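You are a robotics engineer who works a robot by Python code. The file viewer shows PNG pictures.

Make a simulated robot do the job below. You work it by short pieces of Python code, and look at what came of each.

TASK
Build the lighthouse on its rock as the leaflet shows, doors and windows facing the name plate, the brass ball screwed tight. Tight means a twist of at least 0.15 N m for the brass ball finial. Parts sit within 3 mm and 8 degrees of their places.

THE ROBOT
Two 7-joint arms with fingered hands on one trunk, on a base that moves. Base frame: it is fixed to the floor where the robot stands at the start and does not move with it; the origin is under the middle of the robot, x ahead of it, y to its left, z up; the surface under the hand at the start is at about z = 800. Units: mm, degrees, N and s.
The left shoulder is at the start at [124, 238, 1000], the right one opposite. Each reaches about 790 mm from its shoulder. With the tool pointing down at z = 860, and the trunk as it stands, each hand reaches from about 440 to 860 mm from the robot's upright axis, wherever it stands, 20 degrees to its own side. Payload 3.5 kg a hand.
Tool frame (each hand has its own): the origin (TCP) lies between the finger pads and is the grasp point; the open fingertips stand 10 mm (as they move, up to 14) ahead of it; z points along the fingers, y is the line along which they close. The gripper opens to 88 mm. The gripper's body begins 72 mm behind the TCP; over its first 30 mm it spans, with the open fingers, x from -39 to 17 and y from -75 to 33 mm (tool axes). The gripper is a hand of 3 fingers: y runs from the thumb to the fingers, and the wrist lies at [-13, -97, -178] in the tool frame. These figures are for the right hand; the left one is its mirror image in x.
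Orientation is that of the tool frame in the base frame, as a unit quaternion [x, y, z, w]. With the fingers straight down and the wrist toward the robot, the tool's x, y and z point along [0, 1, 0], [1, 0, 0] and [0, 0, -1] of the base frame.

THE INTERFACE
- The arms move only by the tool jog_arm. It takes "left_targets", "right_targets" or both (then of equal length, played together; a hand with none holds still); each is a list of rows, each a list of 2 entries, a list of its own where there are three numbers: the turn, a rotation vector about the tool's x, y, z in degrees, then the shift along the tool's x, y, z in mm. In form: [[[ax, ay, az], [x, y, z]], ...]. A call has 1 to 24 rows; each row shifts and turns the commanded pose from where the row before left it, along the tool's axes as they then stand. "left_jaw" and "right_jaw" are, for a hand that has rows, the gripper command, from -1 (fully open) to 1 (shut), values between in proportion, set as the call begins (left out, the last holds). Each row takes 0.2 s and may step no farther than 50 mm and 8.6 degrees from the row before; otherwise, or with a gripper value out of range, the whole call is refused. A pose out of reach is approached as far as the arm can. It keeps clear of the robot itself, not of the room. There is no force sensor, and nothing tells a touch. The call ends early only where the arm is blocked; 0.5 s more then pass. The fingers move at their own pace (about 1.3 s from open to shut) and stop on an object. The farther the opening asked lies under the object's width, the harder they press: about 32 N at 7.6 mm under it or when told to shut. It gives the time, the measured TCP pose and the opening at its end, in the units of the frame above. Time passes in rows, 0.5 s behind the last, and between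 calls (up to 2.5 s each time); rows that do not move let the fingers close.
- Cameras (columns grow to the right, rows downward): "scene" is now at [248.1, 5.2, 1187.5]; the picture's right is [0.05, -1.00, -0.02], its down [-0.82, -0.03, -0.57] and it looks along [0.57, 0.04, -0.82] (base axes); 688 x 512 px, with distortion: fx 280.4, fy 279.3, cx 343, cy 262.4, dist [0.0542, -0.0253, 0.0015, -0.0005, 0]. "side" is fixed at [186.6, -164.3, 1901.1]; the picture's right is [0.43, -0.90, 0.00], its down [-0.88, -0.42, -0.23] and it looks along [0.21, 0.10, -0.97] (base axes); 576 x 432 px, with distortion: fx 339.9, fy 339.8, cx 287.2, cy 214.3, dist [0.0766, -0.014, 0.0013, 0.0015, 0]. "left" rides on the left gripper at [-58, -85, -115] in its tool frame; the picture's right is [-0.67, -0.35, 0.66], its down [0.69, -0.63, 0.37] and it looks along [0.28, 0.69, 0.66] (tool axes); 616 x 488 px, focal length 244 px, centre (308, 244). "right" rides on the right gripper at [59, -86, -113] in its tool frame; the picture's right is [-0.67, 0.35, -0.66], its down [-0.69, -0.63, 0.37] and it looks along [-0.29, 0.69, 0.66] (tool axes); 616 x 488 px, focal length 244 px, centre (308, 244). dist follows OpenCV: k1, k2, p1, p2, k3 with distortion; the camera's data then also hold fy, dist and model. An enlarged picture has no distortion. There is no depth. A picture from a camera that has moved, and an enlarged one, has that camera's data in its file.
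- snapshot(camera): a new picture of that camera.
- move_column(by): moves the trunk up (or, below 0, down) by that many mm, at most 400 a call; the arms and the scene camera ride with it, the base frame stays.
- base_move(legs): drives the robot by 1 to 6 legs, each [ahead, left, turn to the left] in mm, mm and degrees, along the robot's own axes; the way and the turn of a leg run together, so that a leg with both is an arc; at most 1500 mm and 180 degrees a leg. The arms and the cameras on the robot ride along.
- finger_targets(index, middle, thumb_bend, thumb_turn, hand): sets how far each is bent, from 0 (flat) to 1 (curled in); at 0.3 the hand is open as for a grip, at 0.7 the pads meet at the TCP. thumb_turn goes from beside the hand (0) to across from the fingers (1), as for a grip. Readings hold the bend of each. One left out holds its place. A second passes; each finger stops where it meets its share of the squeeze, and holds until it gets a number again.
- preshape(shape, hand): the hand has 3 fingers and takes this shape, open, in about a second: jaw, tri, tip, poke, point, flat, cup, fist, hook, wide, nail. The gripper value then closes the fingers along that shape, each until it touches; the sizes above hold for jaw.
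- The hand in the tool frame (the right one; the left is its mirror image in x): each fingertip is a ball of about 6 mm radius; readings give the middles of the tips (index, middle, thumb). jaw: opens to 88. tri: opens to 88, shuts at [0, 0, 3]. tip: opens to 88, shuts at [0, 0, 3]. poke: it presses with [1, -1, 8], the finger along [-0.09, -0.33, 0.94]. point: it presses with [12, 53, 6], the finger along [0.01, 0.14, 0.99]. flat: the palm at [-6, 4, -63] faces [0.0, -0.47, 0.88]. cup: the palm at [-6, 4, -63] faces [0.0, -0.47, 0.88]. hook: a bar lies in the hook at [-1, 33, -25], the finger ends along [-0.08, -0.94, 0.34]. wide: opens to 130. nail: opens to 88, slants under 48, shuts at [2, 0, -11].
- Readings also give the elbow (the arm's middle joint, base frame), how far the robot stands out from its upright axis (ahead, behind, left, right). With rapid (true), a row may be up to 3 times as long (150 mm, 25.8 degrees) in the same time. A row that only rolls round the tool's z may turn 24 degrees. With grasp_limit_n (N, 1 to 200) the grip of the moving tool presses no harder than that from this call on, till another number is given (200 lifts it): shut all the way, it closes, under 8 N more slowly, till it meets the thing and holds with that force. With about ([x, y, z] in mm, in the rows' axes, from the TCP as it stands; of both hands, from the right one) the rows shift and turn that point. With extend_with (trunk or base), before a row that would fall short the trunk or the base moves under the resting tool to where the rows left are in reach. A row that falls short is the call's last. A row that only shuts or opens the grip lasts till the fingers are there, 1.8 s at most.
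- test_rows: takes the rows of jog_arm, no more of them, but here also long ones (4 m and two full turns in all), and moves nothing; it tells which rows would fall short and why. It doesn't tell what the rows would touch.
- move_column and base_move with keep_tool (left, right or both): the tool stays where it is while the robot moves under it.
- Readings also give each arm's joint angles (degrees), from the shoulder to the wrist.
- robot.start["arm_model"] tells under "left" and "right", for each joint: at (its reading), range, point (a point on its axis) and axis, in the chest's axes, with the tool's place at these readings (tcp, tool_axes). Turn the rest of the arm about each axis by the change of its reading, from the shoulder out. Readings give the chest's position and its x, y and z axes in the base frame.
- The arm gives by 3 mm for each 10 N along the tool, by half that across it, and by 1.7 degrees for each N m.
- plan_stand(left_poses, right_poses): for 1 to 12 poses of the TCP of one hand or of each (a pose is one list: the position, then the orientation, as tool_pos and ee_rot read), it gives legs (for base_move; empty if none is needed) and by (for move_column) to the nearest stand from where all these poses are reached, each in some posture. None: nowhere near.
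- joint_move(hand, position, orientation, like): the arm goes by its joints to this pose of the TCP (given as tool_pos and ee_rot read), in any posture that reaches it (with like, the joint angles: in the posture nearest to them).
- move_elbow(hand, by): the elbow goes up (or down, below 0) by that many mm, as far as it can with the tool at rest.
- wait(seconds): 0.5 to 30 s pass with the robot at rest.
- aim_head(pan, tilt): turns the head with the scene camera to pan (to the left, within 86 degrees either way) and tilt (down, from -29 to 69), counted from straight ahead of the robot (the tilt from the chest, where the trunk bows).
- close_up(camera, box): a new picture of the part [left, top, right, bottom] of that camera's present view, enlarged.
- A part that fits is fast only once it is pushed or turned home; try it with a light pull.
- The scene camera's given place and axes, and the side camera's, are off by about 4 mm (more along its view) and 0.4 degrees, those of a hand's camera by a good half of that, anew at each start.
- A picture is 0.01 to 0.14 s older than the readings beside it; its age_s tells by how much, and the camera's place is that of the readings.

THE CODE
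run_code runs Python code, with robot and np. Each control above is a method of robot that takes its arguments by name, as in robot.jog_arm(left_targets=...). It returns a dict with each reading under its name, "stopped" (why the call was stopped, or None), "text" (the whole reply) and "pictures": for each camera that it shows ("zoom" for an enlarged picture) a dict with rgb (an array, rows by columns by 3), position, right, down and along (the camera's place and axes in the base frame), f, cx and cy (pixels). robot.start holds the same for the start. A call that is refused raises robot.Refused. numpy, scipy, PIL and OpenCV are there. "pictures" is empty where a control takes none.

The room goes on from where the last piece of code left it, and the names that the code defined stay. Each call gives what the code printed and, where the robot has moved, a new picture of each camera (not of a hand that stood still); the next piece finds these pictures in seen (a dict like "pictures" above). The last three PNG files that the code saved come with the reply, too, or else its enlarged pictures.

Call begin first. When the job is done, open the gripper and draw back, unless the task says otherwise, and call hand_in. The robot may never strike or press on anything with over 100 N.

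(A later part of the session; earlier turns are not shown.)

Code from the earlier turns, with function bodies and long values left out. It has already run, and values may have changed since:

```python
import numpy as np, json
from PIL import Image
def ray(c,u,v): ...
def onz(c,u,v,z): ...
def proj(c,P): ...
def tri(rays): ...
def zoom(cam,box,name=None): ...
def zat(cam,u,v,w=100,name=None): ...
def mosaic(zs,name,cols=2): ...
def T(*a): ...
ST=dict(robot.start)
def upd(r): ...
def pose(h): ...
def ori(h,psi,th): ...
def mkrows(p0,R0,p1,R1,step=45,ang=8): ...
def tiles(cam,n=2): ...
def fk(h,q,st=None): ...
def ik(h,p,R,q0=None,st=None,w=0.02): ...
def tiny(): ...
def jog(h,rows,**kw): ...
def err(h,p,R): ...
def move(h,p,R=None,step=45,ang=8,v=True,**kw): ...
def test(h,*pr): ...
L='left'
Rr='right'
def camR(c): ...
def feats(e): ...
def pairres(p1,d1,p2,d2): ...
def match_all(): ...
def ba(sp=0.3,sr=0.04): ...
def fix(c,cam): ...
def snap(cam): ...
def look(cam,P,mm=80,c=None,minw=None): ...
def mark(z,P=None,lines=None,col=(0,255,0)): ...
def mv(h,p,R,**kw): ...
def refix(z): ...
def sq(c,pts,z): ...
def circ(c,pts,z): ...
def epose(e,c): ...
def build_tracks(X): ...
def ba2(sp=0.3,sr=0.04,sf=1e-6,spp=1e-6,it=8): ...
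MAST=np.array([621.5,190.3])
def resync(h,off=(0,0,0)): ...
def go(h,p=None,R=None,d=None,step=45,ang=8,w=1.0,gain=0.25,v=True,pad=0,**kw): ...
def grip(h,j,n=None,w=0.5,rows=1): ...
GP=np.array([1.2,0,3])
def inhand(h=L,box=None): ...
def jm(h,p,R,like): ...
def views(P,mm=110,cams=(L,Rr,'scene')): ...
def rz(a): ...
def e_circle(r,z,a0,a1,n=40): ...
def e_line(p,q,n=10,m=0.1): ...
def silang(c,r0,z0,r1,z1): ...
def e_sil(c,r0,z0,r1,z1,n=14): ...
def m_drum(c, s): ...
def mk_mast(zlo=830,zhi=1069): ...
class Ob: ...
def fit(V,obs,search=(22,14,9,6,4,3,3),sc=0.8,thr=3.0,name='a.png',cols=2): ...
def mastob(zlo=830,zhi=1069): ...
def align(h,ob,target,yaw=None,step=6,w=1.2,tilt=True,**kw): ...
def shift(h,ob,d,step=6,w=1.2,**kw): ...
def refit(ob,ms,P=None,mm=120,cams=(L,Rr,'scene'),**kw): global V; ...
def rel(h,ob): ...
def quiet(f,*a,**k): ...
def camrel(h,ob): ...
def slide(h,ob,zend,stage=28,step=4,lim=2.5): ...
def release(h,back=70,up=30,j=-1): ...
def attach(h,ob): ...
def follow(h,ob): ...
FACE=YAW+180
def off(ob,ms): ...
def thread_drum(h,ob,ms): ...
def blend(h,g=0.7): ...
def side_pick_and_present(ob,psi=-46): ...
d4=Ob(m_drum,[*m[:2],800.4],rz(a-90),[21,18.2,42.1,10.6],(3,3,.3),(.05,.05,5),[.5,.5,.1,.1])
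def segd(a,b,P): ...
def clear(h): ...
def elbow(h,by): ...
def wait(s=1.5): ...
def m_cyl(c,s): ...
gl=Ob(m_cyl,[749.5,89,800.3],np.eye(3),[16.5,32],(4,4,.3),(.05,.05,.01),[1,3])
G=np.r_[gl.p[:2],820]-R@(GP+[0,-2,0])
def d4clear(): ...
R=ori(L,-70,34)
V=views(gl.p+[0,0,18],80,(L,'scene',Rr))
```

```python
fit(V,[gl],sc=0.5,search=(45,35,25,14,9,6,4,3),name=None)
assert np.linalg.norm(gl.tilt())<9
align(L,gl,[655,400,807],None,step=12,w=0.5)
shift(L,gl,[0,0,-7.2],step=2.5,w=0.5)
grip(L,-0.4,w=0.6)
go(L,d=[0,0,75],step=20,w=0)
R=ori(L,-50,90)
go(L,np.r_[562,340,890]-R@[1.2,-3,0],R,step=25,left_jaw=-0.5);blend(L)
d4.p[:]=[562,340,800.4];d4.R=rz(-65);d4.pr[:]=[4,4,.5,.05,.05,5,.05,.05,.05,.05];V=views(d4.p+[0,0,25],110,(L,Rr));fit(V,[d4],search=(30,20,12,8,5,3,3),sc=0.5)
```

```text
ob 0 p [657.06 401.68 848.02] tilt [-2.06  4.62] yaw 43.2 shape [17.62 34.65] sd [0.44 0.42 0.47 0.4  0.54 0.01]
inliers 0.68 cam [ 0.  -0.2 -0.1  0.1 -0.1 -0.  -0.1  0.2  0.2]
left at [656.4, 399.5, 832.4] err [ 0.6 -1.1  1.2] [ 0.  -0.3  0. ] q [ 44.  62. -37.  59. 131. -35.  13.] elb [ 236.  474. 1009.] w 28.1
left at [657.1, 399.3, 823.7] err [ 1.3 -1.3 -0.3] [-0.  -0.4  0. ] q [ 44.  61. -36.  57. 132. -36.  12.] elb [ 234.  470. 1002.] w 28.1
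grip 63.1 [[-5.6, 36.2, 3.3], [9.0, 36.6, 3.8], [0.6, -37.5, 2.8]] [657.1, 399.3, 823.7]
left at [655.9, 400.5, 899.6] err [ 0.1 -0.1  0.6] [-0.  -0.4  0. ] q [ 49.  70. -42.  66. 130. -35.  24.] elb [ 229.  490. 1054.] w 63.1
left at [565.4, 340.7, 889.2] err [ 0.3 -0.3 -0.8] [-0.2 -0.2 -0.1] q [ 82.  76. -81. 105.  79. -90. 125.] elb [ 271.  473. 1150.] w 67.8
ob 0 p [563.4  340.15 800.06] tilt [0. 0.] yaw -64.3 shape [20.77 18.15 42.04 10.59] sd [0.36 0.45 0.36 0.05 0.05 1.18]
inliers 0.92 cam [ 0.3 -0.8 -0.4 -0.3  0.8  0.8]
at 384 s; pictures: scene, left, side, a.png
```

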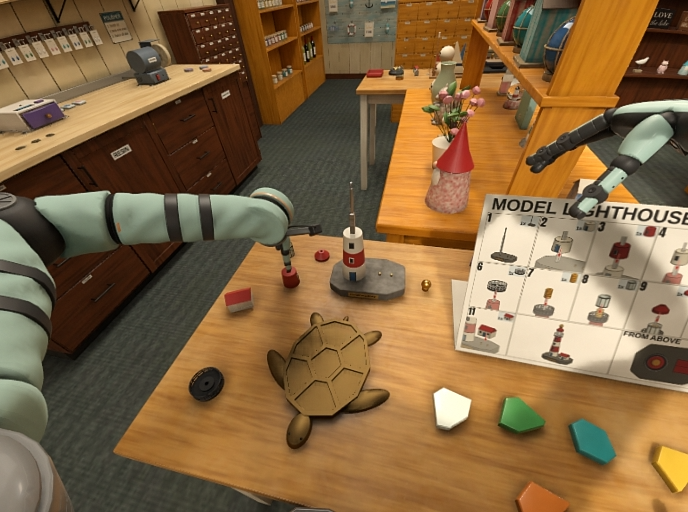

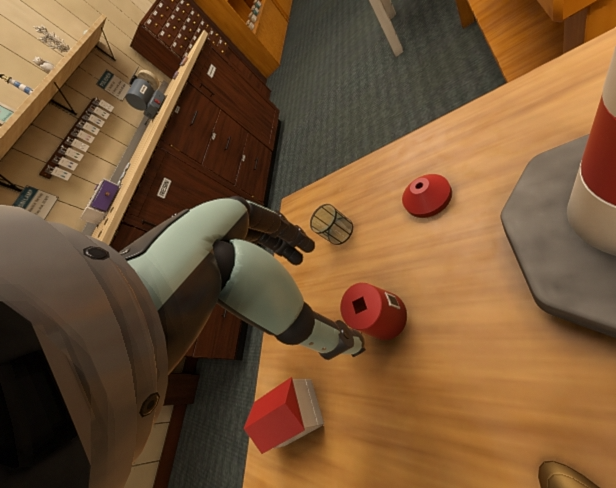

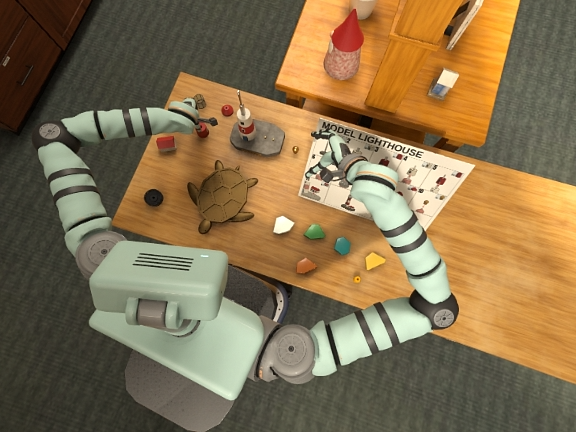

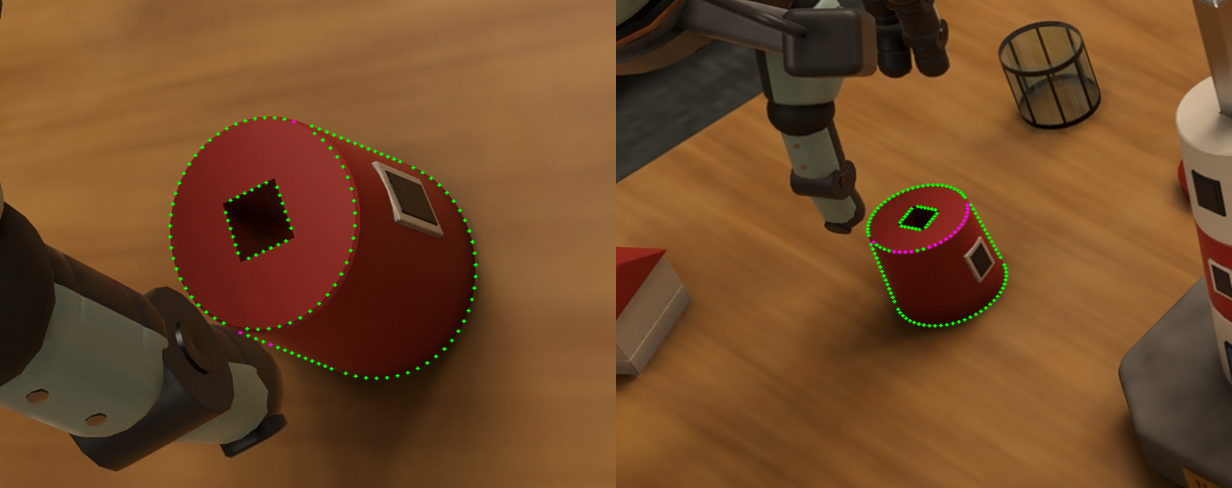

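```python
G=np.r_[d4.p[:2],824]-R@[1.2,-2,0]
go(L,G+[0,0,30],R,step=15,w=0);go(L,G,step=10)
grip(L,1,8,w=1.5);attach(L,d4)
go(L,d=[0,0,14],step=7,w=0)
R=ori(L,-155.4,90);go(L,np.r_[562,340,814.4]-R@d4.hp,R,ang=7);blend(L)
follow(L,d4);shift(L,d4,[0,0,799.8-d4.p[2]],step=3,w=0.5);follow(L,d4)
grip(L,-0.6,w=0.6);go(L,d=[0,0,70],step=22,w=0)
go(L,[560,345,905],ori(L,-100,75),w=0,left_jaw=-1)
R=ori(L,-46,45);go(L,np.r_[d4.p[:2],890]-R@GP-[15,-15,0],R)
r=upd(robot.move_column(by=50,keep_tool='both'));wait(1.5);resync(L);resync(Rr);upd(robot.aim_head(pan=18,tilt=40))
go(Rr,[545,20,1115],ori(Rr,120,35));clear(Rr);wait(1);blend(L)
d4.p[2]=800.4;d4.R=rz(d4.yaw());d4.pr[:]=[4,4,.5,.05,.05,5,.05,.05,.05,.05];V=views(d4.p+[0,0,25],110,(L,Rr));fit(V,[d4],search=(30,20,12,8,5,3,3),sc=0.5)
```

```text
left at [565.2, 340.0, 854.9] err [-0.5 -0.5  0.9] [ 0.3  0.1 -0.3] q [ 79.  73. -82. 103.  74. -88. 126.] elb [ 279.  469. 1130.] w 67.8
left at [567.3, 341.9, 825.6] err [1.6 1.4 1.6] [ 0.3  0.1 -0.3] q [ 76.  71. -83. 101.  70. -85. 126.] elb [ 282.  463. 1113.] w 67.8
grip 30.2 [[-5.5, 18.0, 3.1], [10.4, 16.5, 4.2], [0.0, -28.4, 2.5]] [567.3, 341.8, 825.6]
left at [565.6, 339.2, 838.7] err [-0.5 -1.7  0.3] [ 0.2  0.1 -0.2] q [ 78.  72. -84. 102.  72. -85. 126.] elb [ 280.  464. 1122.] w 30.2
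left at [563.5, 335.7, 839.5] err [ 0.8 -0.1 -0.4] [-0.2  0.1  0.2] q [ 67.  74. -68.  76. 142. -62. -47.] elb [ 258.  481. 1096.] w 30.1
left at [564.0, 334.3, 825.7] err [ 0.7 -1.4  0.2] [0.  0.  0.1] q [ 65.  72. -68.  75. 141. -61. -49.] elb [ 259.  479. 1087.] w 30.1
grip 71.6 [[-5.5, 41.2, 3.7], [9.2, 41.3, 3.4], [0.5, -42.4, 3.3]] [564.1, 334.3, 825.8]
left at [563.9, 333.5, 894.5] err [ 0.6 -2.2 -1. ] [ 0.1 -0.1  0.1] q [ 72.  77. -68.  79. 144. -67. -42.] elb [ 254.  487. 1129.] w 71.6
left at [559.9, 342.9, 905.3] err [-0.1 -2.1  0.3] [-0.1 -0.2  0.1] q [ 80.  89. -84.  98. 111. -35.  26.] elb [ 212.  504. 1168.] w 80.0
left at [548.5, 352.0, 892.4] err [ 1.2 -2.3 -0.6] [-0.  -0.3  0.2] q [ 52.  94. -65. 118.  27. -43. 158.] elb [ 168.  525. 1138.] w 80.1
right at [540.8, 19.4, 1115.2] err [-4.2 -0.6  0.2] [-0.1 -0.1 -0.1] q [ 72.  41. -42.  85. 120. -63.  52.] elb [ 334. -356. 1120.] w 87.9
  to mast: forearm 380 hand 242 cam 323 leaflet corner 134 wrist [ 533. -162. 1207.]
ob 0 p [563.01 340.31 799.86] tilt [-0.   -0.01] yaw -169.7 shape [20.77 18.17 42.03 10.58] sd [0.39 0.43 0.38 0.05 0.05 1.18]
inliers 0.75 cam [ 0.9 -0.2  0.4 -0.9  0.2  0.1]
at 415 s; pictures: scene, right, left, side, a.png
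```

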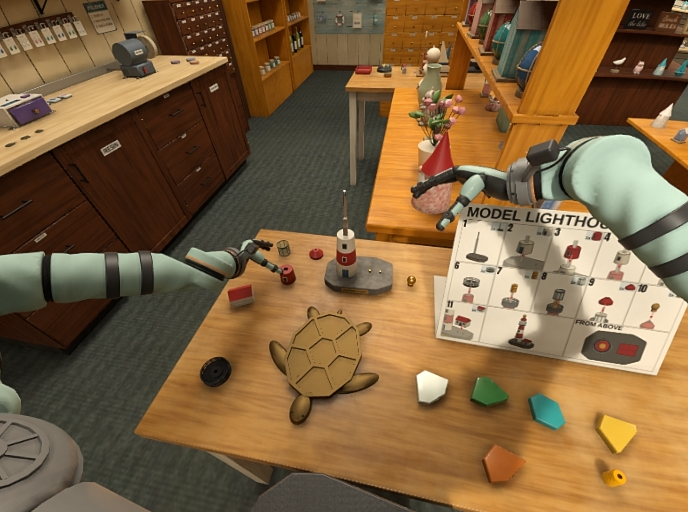

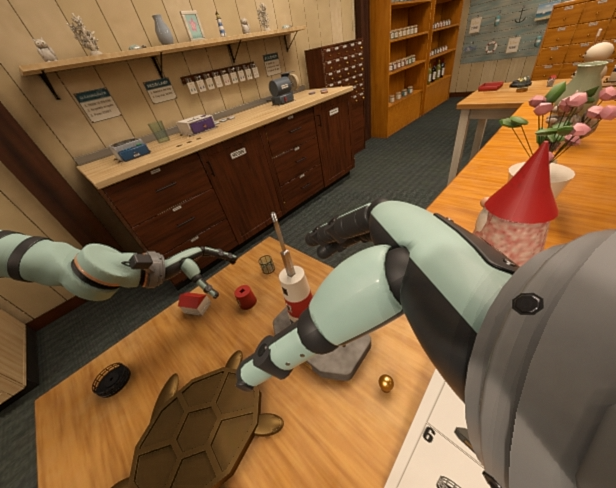

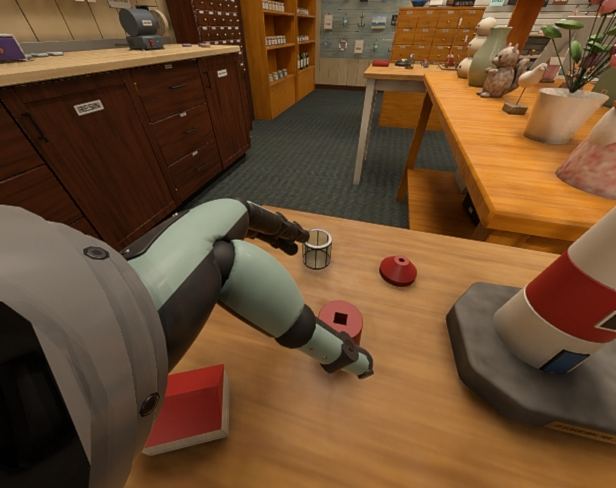

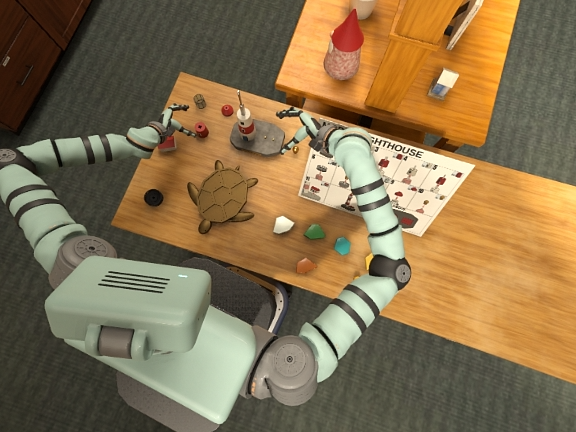

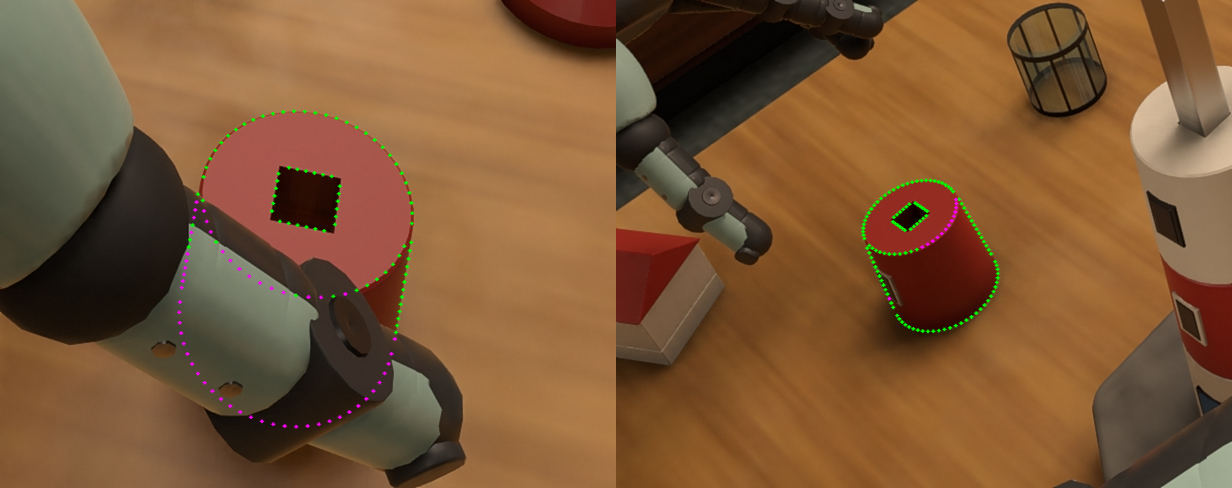

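```python
elbow(L,-70)
ms=side_pick_and_present(d4)
```

```text
elbow [135.5, 514.9, 1079.9] [22.9, 72.4, -34.1, 107.8, 31.8, -45.7, 133.2] [ 1.34 -0.71 -0.75]
left at [561.1, 342.1, 886.5] err [-1.   0.9  0.5] [-0.1 -0.2 -0. ] q [ 25.  69. -35. 105.  32. -46. 132.] elb [ 147.  507. 1065.] w 80.1
left at [555.2, 349.5, 866.2] err [-0.   1.2  0.3] [-0.1 -0.2 -0. ] q [ 23.  68. -35. 103.  28. -44. 132.] elb [ 141.  504. 1059.] w 80.1
left at [562.0, 342.1, 827.5] err [-0.1  0.9  1.5] [-0.3 -0.2  0. ] q [ 22.  61. -36.  97.  23. -40. 130.] elb [ 144.  487. 1024.] w 80.1
[561.6  341.01 800.21] -169.65065103322175
grip 33.6 [[-4.9, 20.6, 3.8], [8.4, 21.4, 2.8], [0.2, -23.7, 2.4]] [562.0, 342.1, 827.6]
left at [561.1, 343.4, 848.0] err [-1.   2.   1.6] [-0.1 -0.1 -0.1] q [ 23.  63. -35. 100.  26. -43. 130.] elb [ 144.  493. 1039.] w 33.6
left at [550.1, 320.9, 1116.8] err [0.1 0.9 1.8] [-0.4 -0.1  0.1] q [ 46.  88. -27. 119.  74. -70. 132.] elb [ 161.  524. 1189.] w 33.4
left at [621.0, 190.8, 1116.1] err [-0.3 -0.6 -0.3] [-0.1 -0.2  0. ] q [ 68.  59. -40. 108.  67. -92. 143.] elb [ 286.  438. 1143.] w 33.4
ob 0 p [ 621.13  189.89 1087.2 ] tilt [-2.72  2.88] yaw -170.7 shape [20.87 18.21 42.07 10.58] sd [0.53 0.49 0.2  0.14 0.15 1.12]
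ob 1 p [620.6  190.54   0.  ] tilt [-0. -0.] yaw 10.3 shape [] sd [0.53 0.49 0.   0.   0.   0.  ]
inliers 0.66 cam [ 0.5  0.2 -0.8 -0.2  0.2 -0.8 -0.2 -0.4 -0.1]
offset to mast [ 0.53 -0.65] top offset [-1.46  1.46]
at 435 s; pictures: scene, left, side, a.png
```

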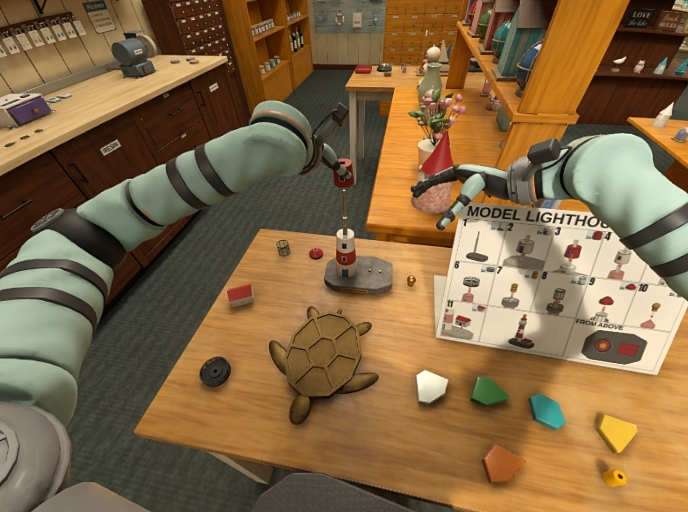

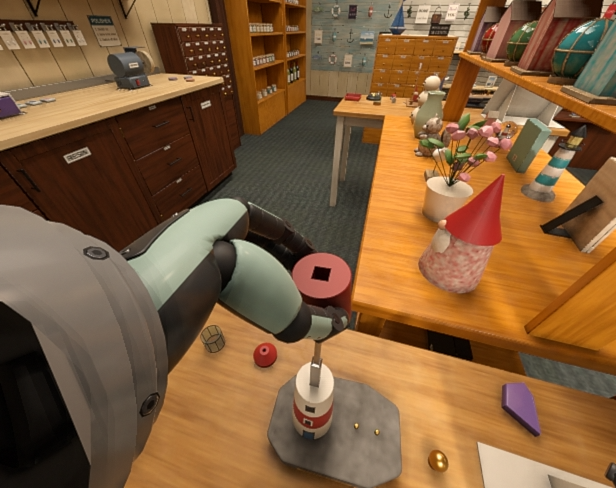

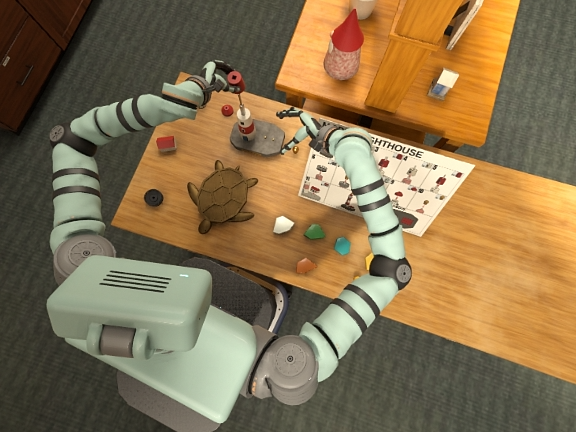

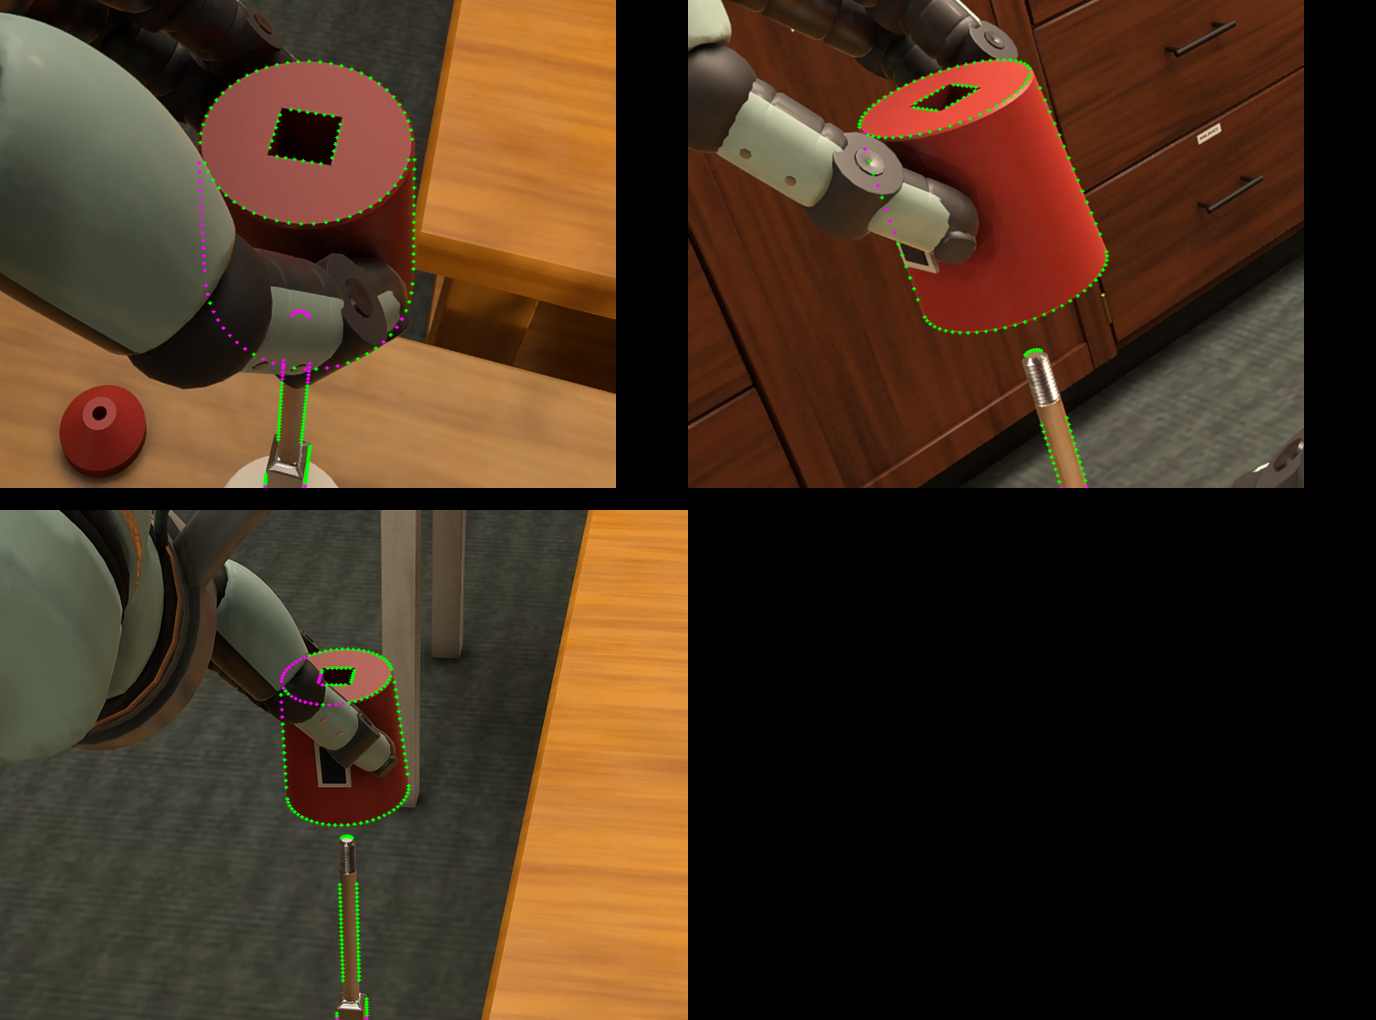

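```python
thread_drum(L,d4,ms)
assert off(d4,ms)[0]<0.8 and d4.p[2]<995
z=slide(L,d4,956,stage=19)
assert d4.p[2]<957
z=slide(L,d4,950.5,stage=3,step=1.5,lim=2.0)
release(L)
go(L,[520,320,1000],ori(L,-65,50));blend(L)
o=Ob(m_drum,[*ms.p[:2],950.5],rz(FACE),d4.shape,(2,2,3),(1,1,1),[.01]*4);ms=mastob(1000)
V=views([*MAST,990],130,(L,Rr));fit(V,[o,ms],name=None)
V+=[look('scene',[283,376,810],90),look(Rr,[283,376,810],90)];mosaic(V,'a.png')
```

```text
left at [620.5, 189.3, 1105.9] err [-1.6 -1.2  0.8] [ 0.1 -0.3 -0.4] q [ 69.  58. -42. 106.  69. -96. 144.] elb [ 296.  431. 1148.] w 32.4
above tip (np.float64(0.9968075467099266), np.float64(0.3087861019226804)) [ 621.24  190.65 1076.79] [-0.28 -0.13]
left at [619.8, 191.1, 1034.3] err [-1.4  0.4 -1. ] [-0.  -0.  -0.1] q [ 62.  57. -46. 107.  59. -89. 144.] elb [ 282.  435. 1116.] w 32.4
above shoulder (np.float64(0.9856747858458933), np.float64(0.17659893815901317)) [ 619.74  191.17 1006.5 ] [-0.02  0.17] -169.6158376331604
left at [620.9, 191.3, 1032.8] err [-1.1  0.7  1. ] [-0.1 -0.   0.1] q [ 62.  57. -46. 106.  59. -88. 144.] elb [ 283.  435. 1110.] w 32.4
left at [621.5, 192.2, 1021.5] err [-0.5  1.6  0.7] [-0.  -0.1 -0.1] q [ 61.  56. -46. 106.  57. -87. 143.] elb [ 283.  436. 1105.] w 32.6
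ob 0 p [621.19 191.39 992.04] tilt [-0.38  0.73] yaw -169.9 shape [20.9  18.24 42.05 10.57] sd [0.52 0.48 0.19 0.15 0.16 1.14]
ob 1 p [620.87 191.13   0.  ] tilt [0. 0.] yaw 10.3 shape [] sd [0.52 0.49 0.   0.   0.   0.  ]
inliers 0.65 cam [ 0.4  0.1 -1.4 -0.4 -0.3 -0.3 -0.   0.2  0.2]
offset to mast [0.32 0.26] top offset [0.03 0.79]
z 973.0 slip [-0.1  0.1  0.1] err [-1.3  0.7  1.4] tilt [-0.3  0.9] w 32.0
z 956.0 slip [-0.5 -0.2  0.1] err [-0.5 -0.9  0. ] tilt [0.  0.2] w 32.1
z 953.0 slip [ 0.   0.1 -0.4] err [-1.7 -0.3  1.1] tilt [-0.2  0.6] w 32.0
z 950.5 slip [ 0.6 -0.2 -0.5] err [-0.3 -0.   0.7] tilt [-0.2  0.1] w 32.0
grip 86.0 [[-5.9, 45.1, 3.0], [10.1, 50.7, 2.6], [0.6, -49.9, 0.6]] [621.9, 190.7, 979.8]
left at [572.1, 240.1, 1010.5] err [-1.2 -0.8  1.2] [-0.1 -0.   0.1] q [ 52.  68. -43. 118.  57. -82. 145.] elb [ 223.  482. 1116.] w 86.0
left at [517.4, 321.8, 1000.3] err [-2.6  1.8  0.3] [-0.  -0.1 -0.1] q [ 36.  93. -39. 117.  66. -36. 104.] elb [ 129.  534. 1191.] w 86.0
ob 0 p [620.36 190.48 951.45] tilt [ 0.24 -0.04] yaw -169.7 shape [20.89 18.24 42.05 10.57] sd [0.55 0.56 0.61 0.14 0.15 0.92]
ob 1 p [620.33 190.31  -0.  ] tilt [-0.  0.] yaw 10.3 shape [] sd [0.55 0.57 0.   0.   0.   0.  ]
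inliers 0.86 cam [ 0.5  0.6 -0.2 -0.2 -0.5  0.1]
at 458 s; pictures: scene, left, side, a.png
```

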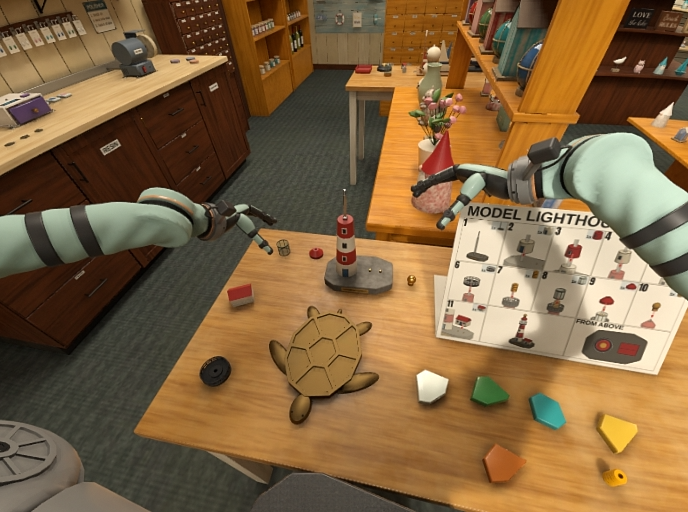

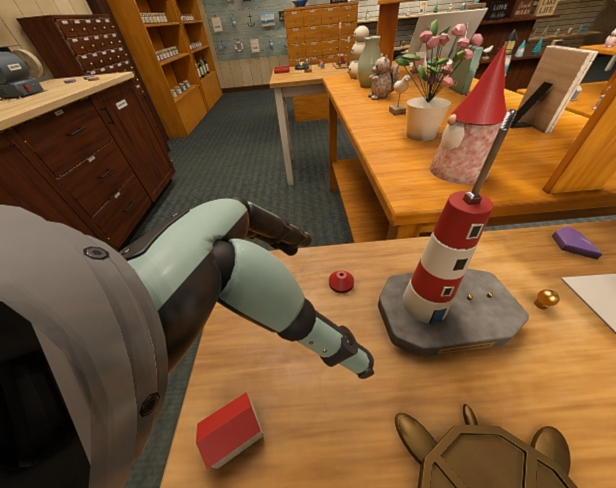

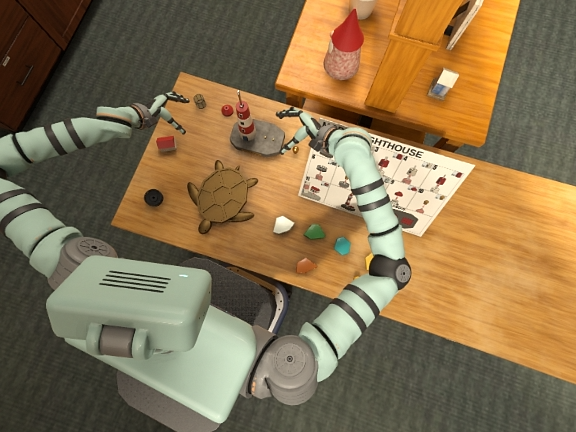

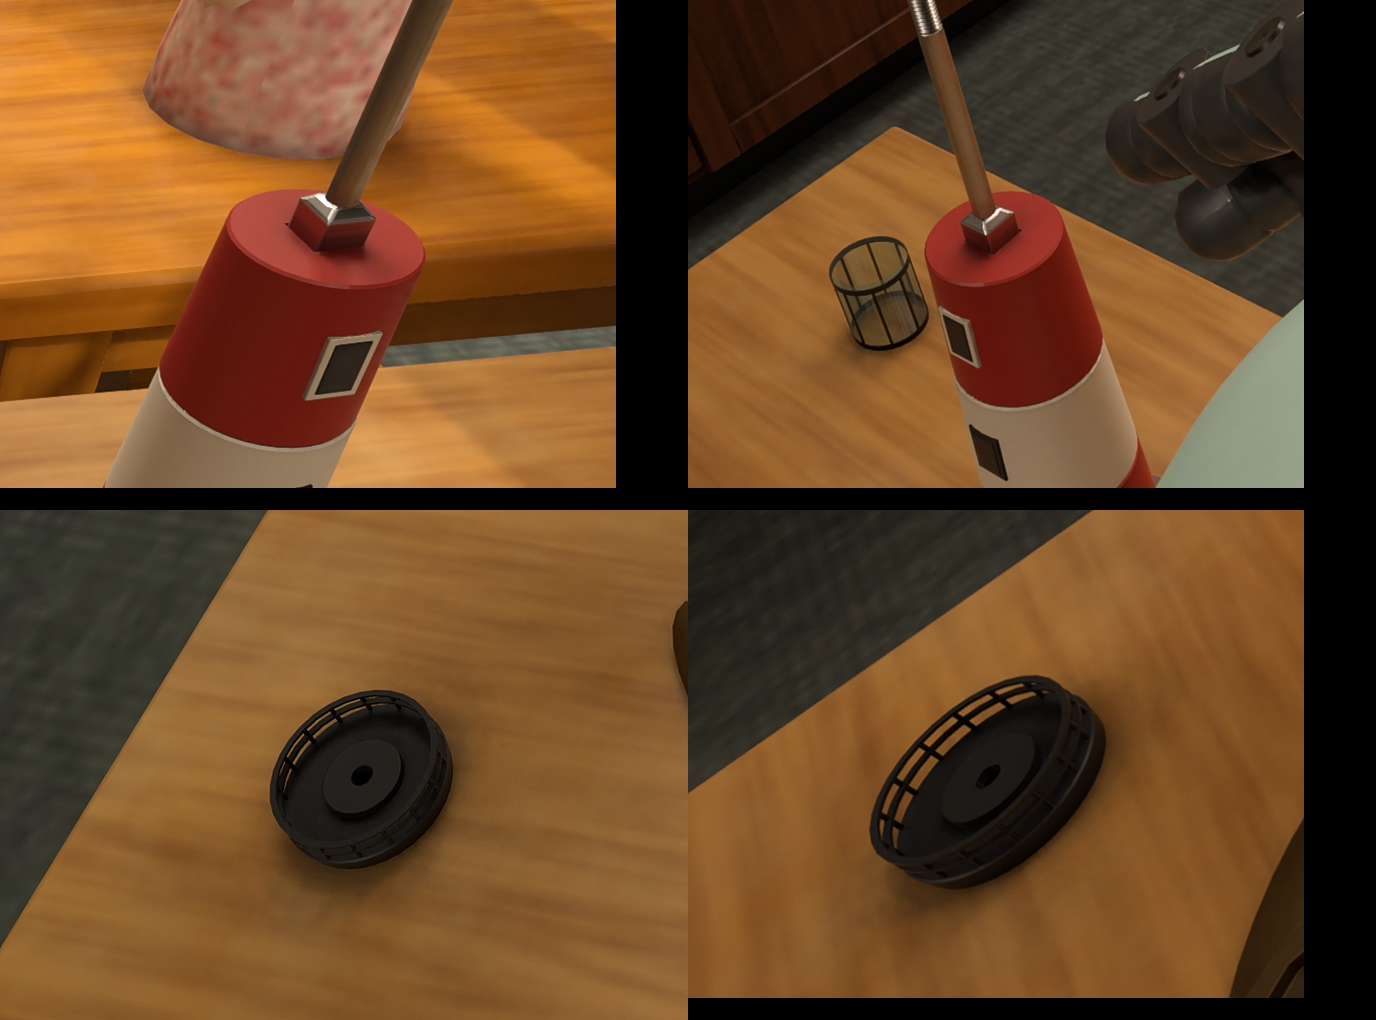

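```python
c=T((V[2],362,775-510),(V[3],988-688,776-510));print(c)
def m_gal(c,s):
    r,h,rb,hb,rh=s;a,b=silang(c,r,0,r,h);E=[]
    E.append(e_circle(r,0.2,a-b,a+b,36));E.append(e_circle(r,h,a+b,a-b+2*np.pi,36))
    E.append(e_circle(rb,hb,0,2*np.pi,24));E.append(e_circle(rh,hb,0,2*np.pi,16));return E
ga=Ob(m_gal,[*c[0][:2],800.3],np.eye(3),[27.5,18,13.5,c[0][2]-800.3,3.5],(3,3,.3),(.05,.05,.01),[2,3,1,2,.5])
fit(V[2:],[ga],sc=0.6,search=(16,12,9,6,4,3),thr=2)
for psi,th in((-70,70),(-90,70),(-110,70),(-90,60)):
    test(L,([360,380,930],ori(L,psi,th)),([*ga.p[:2],812],ori(L,psi,th)))
```

```text
(array([281.67, 366.49, 813.98]), array([0.3, 0.3]))
ob 0 p [281.5  367.03 800.36] tilt [ 0. -0.] yaw 0.0 shape [27.39 18.01 13.25 12.53  3.42] sd [0.44 0.57 0.29 0.05 0.05 0.01]
inliers 0.86 cam [-0.1  0.2  0.1  0.1 -0.3 -0.4]
every row is in reach
left fingertips at the last pose, as now bent (base frame): [[328.0, 377.0, 811.0], [327.0, 392.0, 806.0], [236.0, 349.0, 811.0]]
every row is in reach
left fingertips at the last pose, as now bent (base frame): [[329.0, 361.0, 811.0], [333.0, 375.0, 806.0], [233.0, 366.0, 811.0]]
every row is in reach
left fingertips at the last pose, as now bent (base frame): [[324.0, 346.0, 811.0], [333.0, 358.0, 806.0], [236.0, 384.0, 811.0]]
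every row is in reach
left fingertips at the last pose, as now bent (base frame): [[329.0, 361.0, 812.0], [333.0, 374.0, 804.0], [233.0, 366.0, 811.0]]
at 458 s; pictures: scene, side, a.png
```

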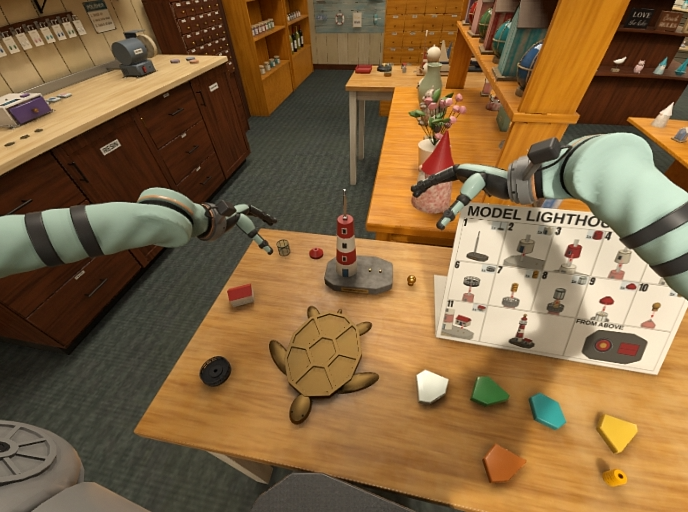

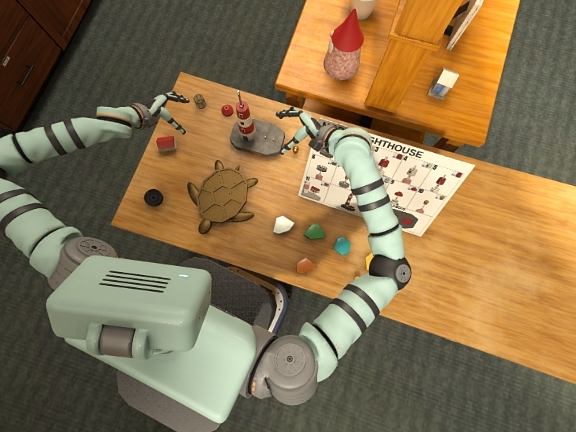

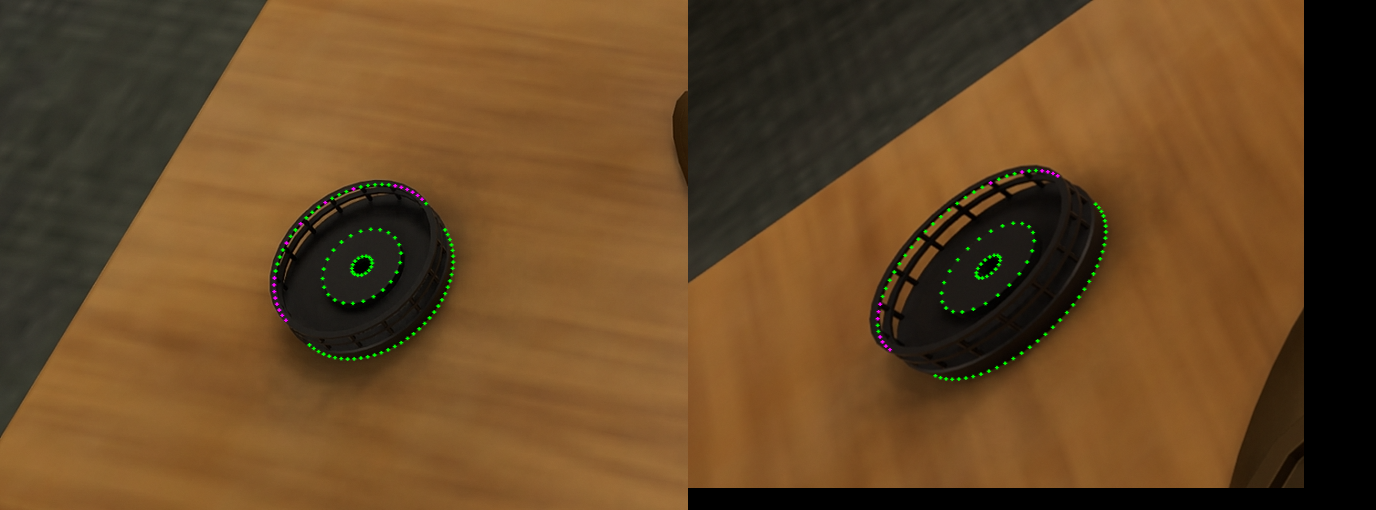

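```python
R=ori(L,-75,60)
go(L,[380,380,940],R,w=0)
go(L,np.r_[ga.p[:2],858]-R@GP-8*R[:,1]*0-[0,-20,0],R,step=30);blend(L)
ga.shape[:]=[27.2,21.5,13.25,12.3,3.42];ga.pr[:]=[2,2,.3,.05,.05,.01,.5,.7,.3,.7,.2]
V=views(ga.p+[0,0,12],85,(L,Rr));fit(V,[ga],sc=0.6,search=(12,8,5,3,3),thr=2)
```

```text
left at [379.2, 380.0, 941.7] err [-0.8  0.   1.7] [-0.3  0.3 -0. ] q [ 35. 118. -67. 129.   1.  -7. 142.] elb [  60.  518. 1293.] w 86.0
!!  time: 461.5 | left_tool_pos: [301.2, 386.2, 876.2] | left_ee_rot: [0.588, 0.767, -0.157, 0.203] | left_gripper_width: 86.0 | left_shape: jaw | left_bend: [0.32, 0.3, 0.3, 0.97] | left_fingertips: [[-5.9, 45.1, 3.0], [10.1, 50.7, 2.6], [0.6, -49.9, 0.6]] | left_joint angles: [96.2, 121.6, -146.3, 130.8, -49.7, -12
left at [301.0, 386.3, 876.2] err [19.6 -1.2 15. ] [0.3 0.3 0. ] q [  96.  122. -146.  131.  -50.  -12.  174.] elb [  17.  524. 1255.] w 86.0
Traceback (most recent call last):
  File "code65", line 4, in <module>
    go(L,np.r_[ga.p[:2],858]-R@GP-8*R[:,1]*0-[0,-20,0],R,step=30);blend(L)
    ~~^^^^^^^^^^^^^^^^^^^^^^^^^^^^^^^^^^^^^^^^^^^^^^^^^^^^^^^^^^^
  File "code20", line 22, in go
    if bad: raise RuntimeError('move fell short')
            ^^^^^^^^^^^^^^^^^^^^^^^^^^^^^^^^^^^^^
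RuntimeError: move fell short
at 462 s; pictures: scene, left, side
```

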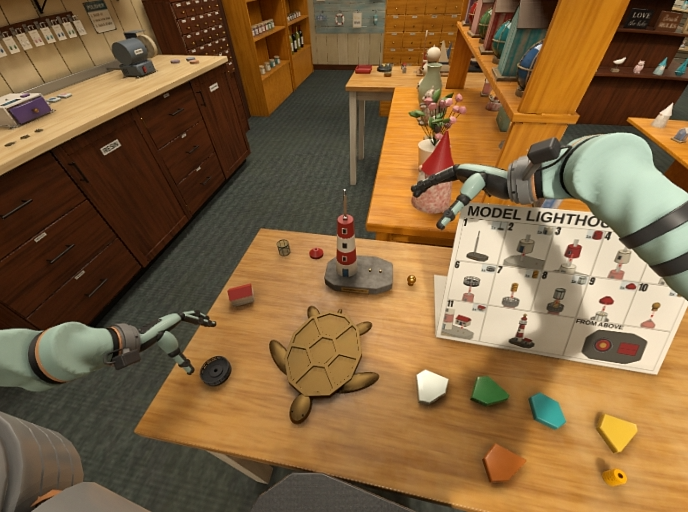

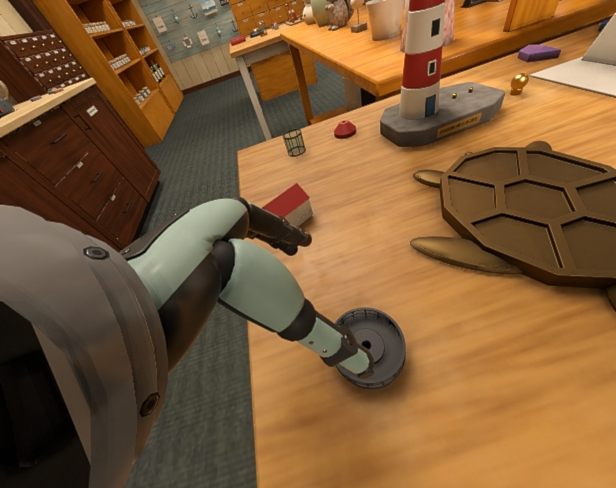

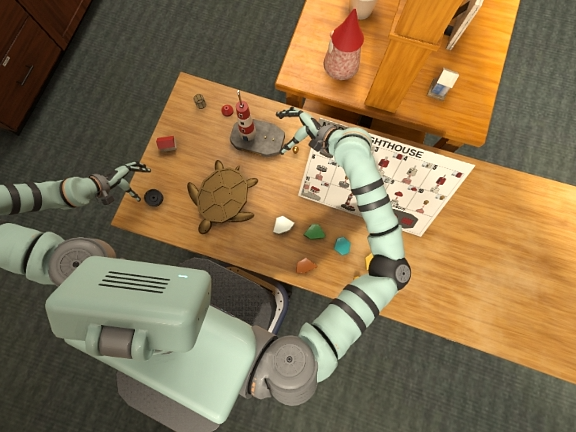

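```python
for psi in(-75,-95,-115):
  for q0 in([0,60,-20,125,0,-20,130],[-20,70,-20,125,60,-20,60],[0,50,-40,120,30,-30,90]):
    q,e=ik(L,np.r_[ga.p[:2],815],ori(L,psi,60),q0=q0);print(psi,q.round(),round(e,1),fk(L,q)[2][3].round())
try: go(L,[400,370,950],R,step=25)
except RuntimeError: pass
elbow(L,-200)
tiny()
```

```text
-75 [-39.  85.  -7. 126.  -7. -14. 124.] 0.0 [ -24.  536. 1158.]
-75 [-40.  68.   3. 126.  52. -22.  59.] 0.0 [ -80.  511. 1100.]
-75 [-41.  77.  -2. 126.  27. -15.  85.] 0.0 [ -53.  527. 1132.]
-95 [-31.  92. -14. 118. -15.   9. 113.] 0.0 [  13.  542. 1176.]
-95 [-34.  63.   8. 117. 104. -39.   3.] 0.0 [ -72.  504. 1068.]
-95 [-32.  54.  13. 117. 102. -51.   7.] 0.0 [ -85.  480. 1032.]
-115 [-10.  95. -32. 110. -27.  30. 105.] 0.0 [  50.  543. 1178.]
-115 [-24.  61.   8. 109. 121. -64. -11.] 0.0 [ -41.  502. 1041.]
-115 [-22.  52.  13. 109. 118. -75.  -5.] 0.0 [ -48.  479. 1005.]
left at [400.4, 367.3, 951.3] err [ 0.4 -2.7  1.3] [-0.1  0.   0.1] q [ 50. 115. -77. 129.  40. -12. 106.] elb [  68.  524. 1278.] w 86.0
elbow [56.1, 526.8, 1259.6] [100.1, 115.7, -125.9, 128.4, 52.7, -14.9, 89.6] [-0.1   0.18 -0.53]
at 468 s; pictures: scene, left, side, t.png
```

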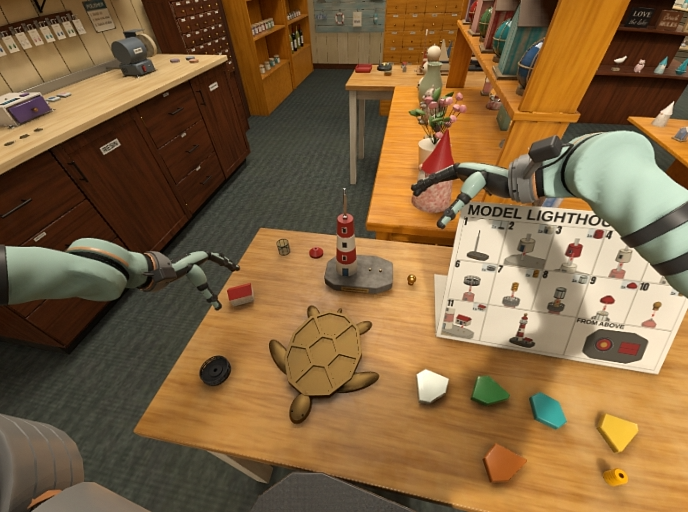

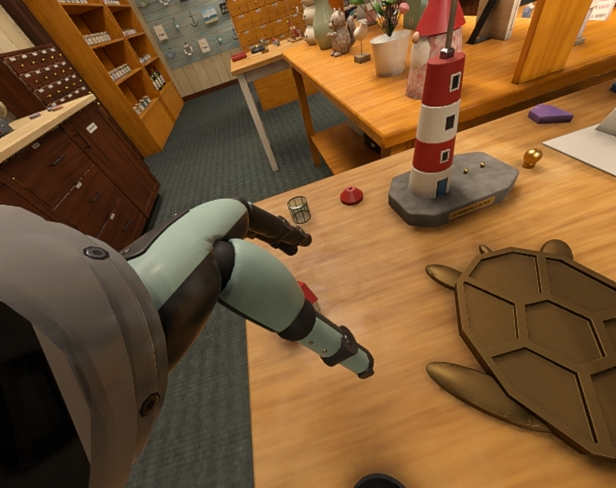

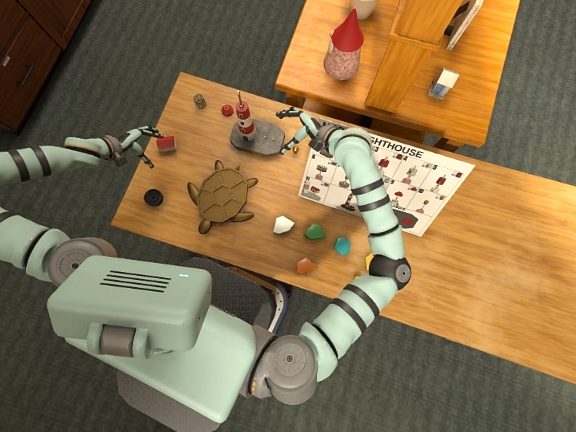

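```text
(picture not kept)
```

```python
R=ori(L,-95,60);P_=np.array([390,390,960.])
q,e=ik(L,P_,R,q0=[-15,65,15,125,105,-55,35]);print(q,fk(L,q)[2][3])
q0=np.array(ST['left_joint angles']);print(np.array([fk(L,q0+(q-q0)*t)[0] for t in np.linspace(0,1,6)]).round())
jm(L,P_,R,q)
test(L,(np.r_[ga.p[:2],860],R),(np.r_[ga.p[:2],815],R))
go(L,np.r_[ga.p[:2],858]-R@GP+[0,15,0],R,step=30);blend(L)
ga.shape[:]=[27.2,21.5,13.25,12.3,3.42];ga.pr[:]=[2,2,.3,.05,.05,.01,.5,.7,.3,.7,.2]
V=views(ga.p+[0,0,12],85,(L,Rr));fit(V,[ga],sc=0.6,search=(12,8,5,3,3),thr=2)
```

```text
[-13.34  72.    19.78 112.7  115.7  -64.68  28.63] [  17.53  530.06 1085.43]
[[397. 368. 952.]
 [427. 355. 947.]
 [443. 318. 936.]
 [442. 294. 933.]
 [428. 315. 942.]
 [390. 390. 960.]]
left [390.1, 389.8, 960.0] [-15.1, 73.6, 20.3, 113.4, 116.4, -62.6, 27.7] [13.1, 531.9, 1094.6]
every row is in reach
left fingertips at the last pose, as now bent (base frame): [[327.0, 357.0, 815.0], [332.0, 370.0, 807.0], [231.0, 371.0, 814.0]]
left at [281.9, 381.7, 862.4] err [ 0.4 -0.8  1.2] [-0.1  0.1 -0.1] q [-34.  54.  23. 121. 108. -60.  12.] elb [ -94.  481. 1040.] w 86.0
ob 0 p [281.05 366.81 800.48] tilt [0. 0.] yaw -0.0 shape [27.53 20.74 13.08 12.24  3.54] sd [0.44 0.47 0.27 0.05 0.05 0.01]
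inliers 0.85 cam [ 0.2  0.5 -0.2 -0.2 -0.5 -0.3]
at 475 s; pictures: scene, left, side, a.png
```

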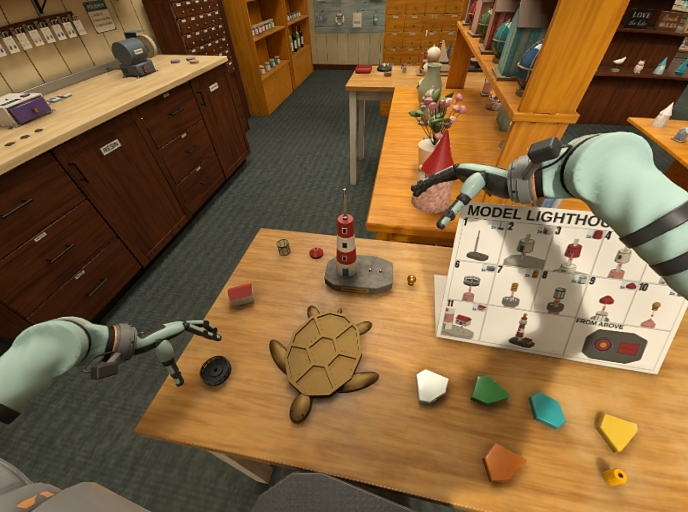

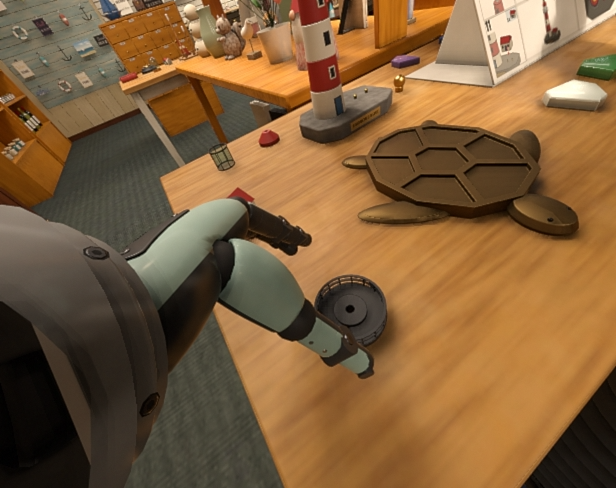

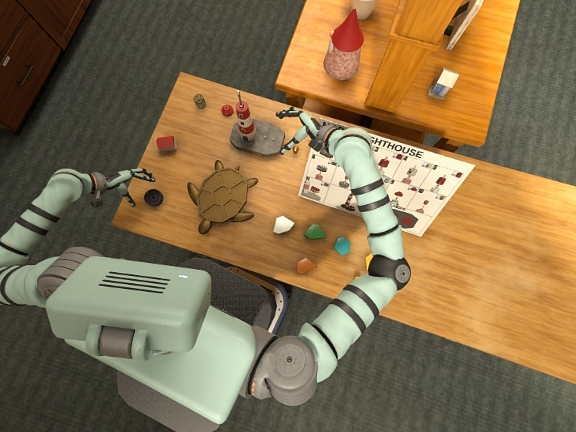

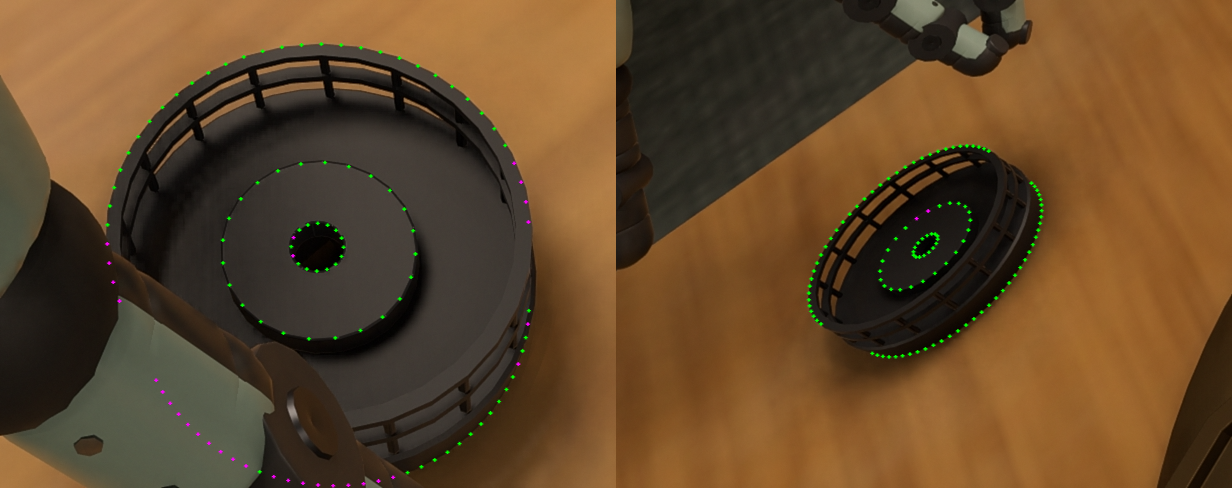

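```python
G=np.r_[ga.p[:2],812.5]-R@GP
go(L,G+[0,0,30],R,step=15,w=0);go(L,G,step=8)
grip(L,1,6,w=1.5);attach(L,ga);h0=inhand()
go(L,d=[0,0,15],step=5);h1=inhand()
mosaic([h0,h1],'a.png')
```

```text
left at [281.1, 366.4, 845.2] err [ 0.  -0.9 -0.5] [-0.1  0.1 -0.1] q [-33.  52.  19. 122. 103. -58.  13.] elb [ -93.  476. 1031.] w 86.0
left at [281.5, 367.9, 816.0] err [0.4 0.6 0.3] [-0.1  0.1 -0.1] q [-31.  48.  16. 118. 101. -58.   8.] elb [ -91.  463. 1009.] w 86.0
grip 59.4 [[-4.4, 41.4, 5.4], [9.9, 32.3, 3.4], [-1.5, -31.0, 3.4]] [281.6, 367.8, 816.0]
left at [282.0, 368.0, 829.8] err [ 0.8  0.6 -1. ] [-0.1  0.1 -0. ] q [-32.  50.  18. 120. 102. -58.  10.] elb [ -92.  468. 1020.] w 60.7
at 484 s; pictures: scene, left, side, a.png
```

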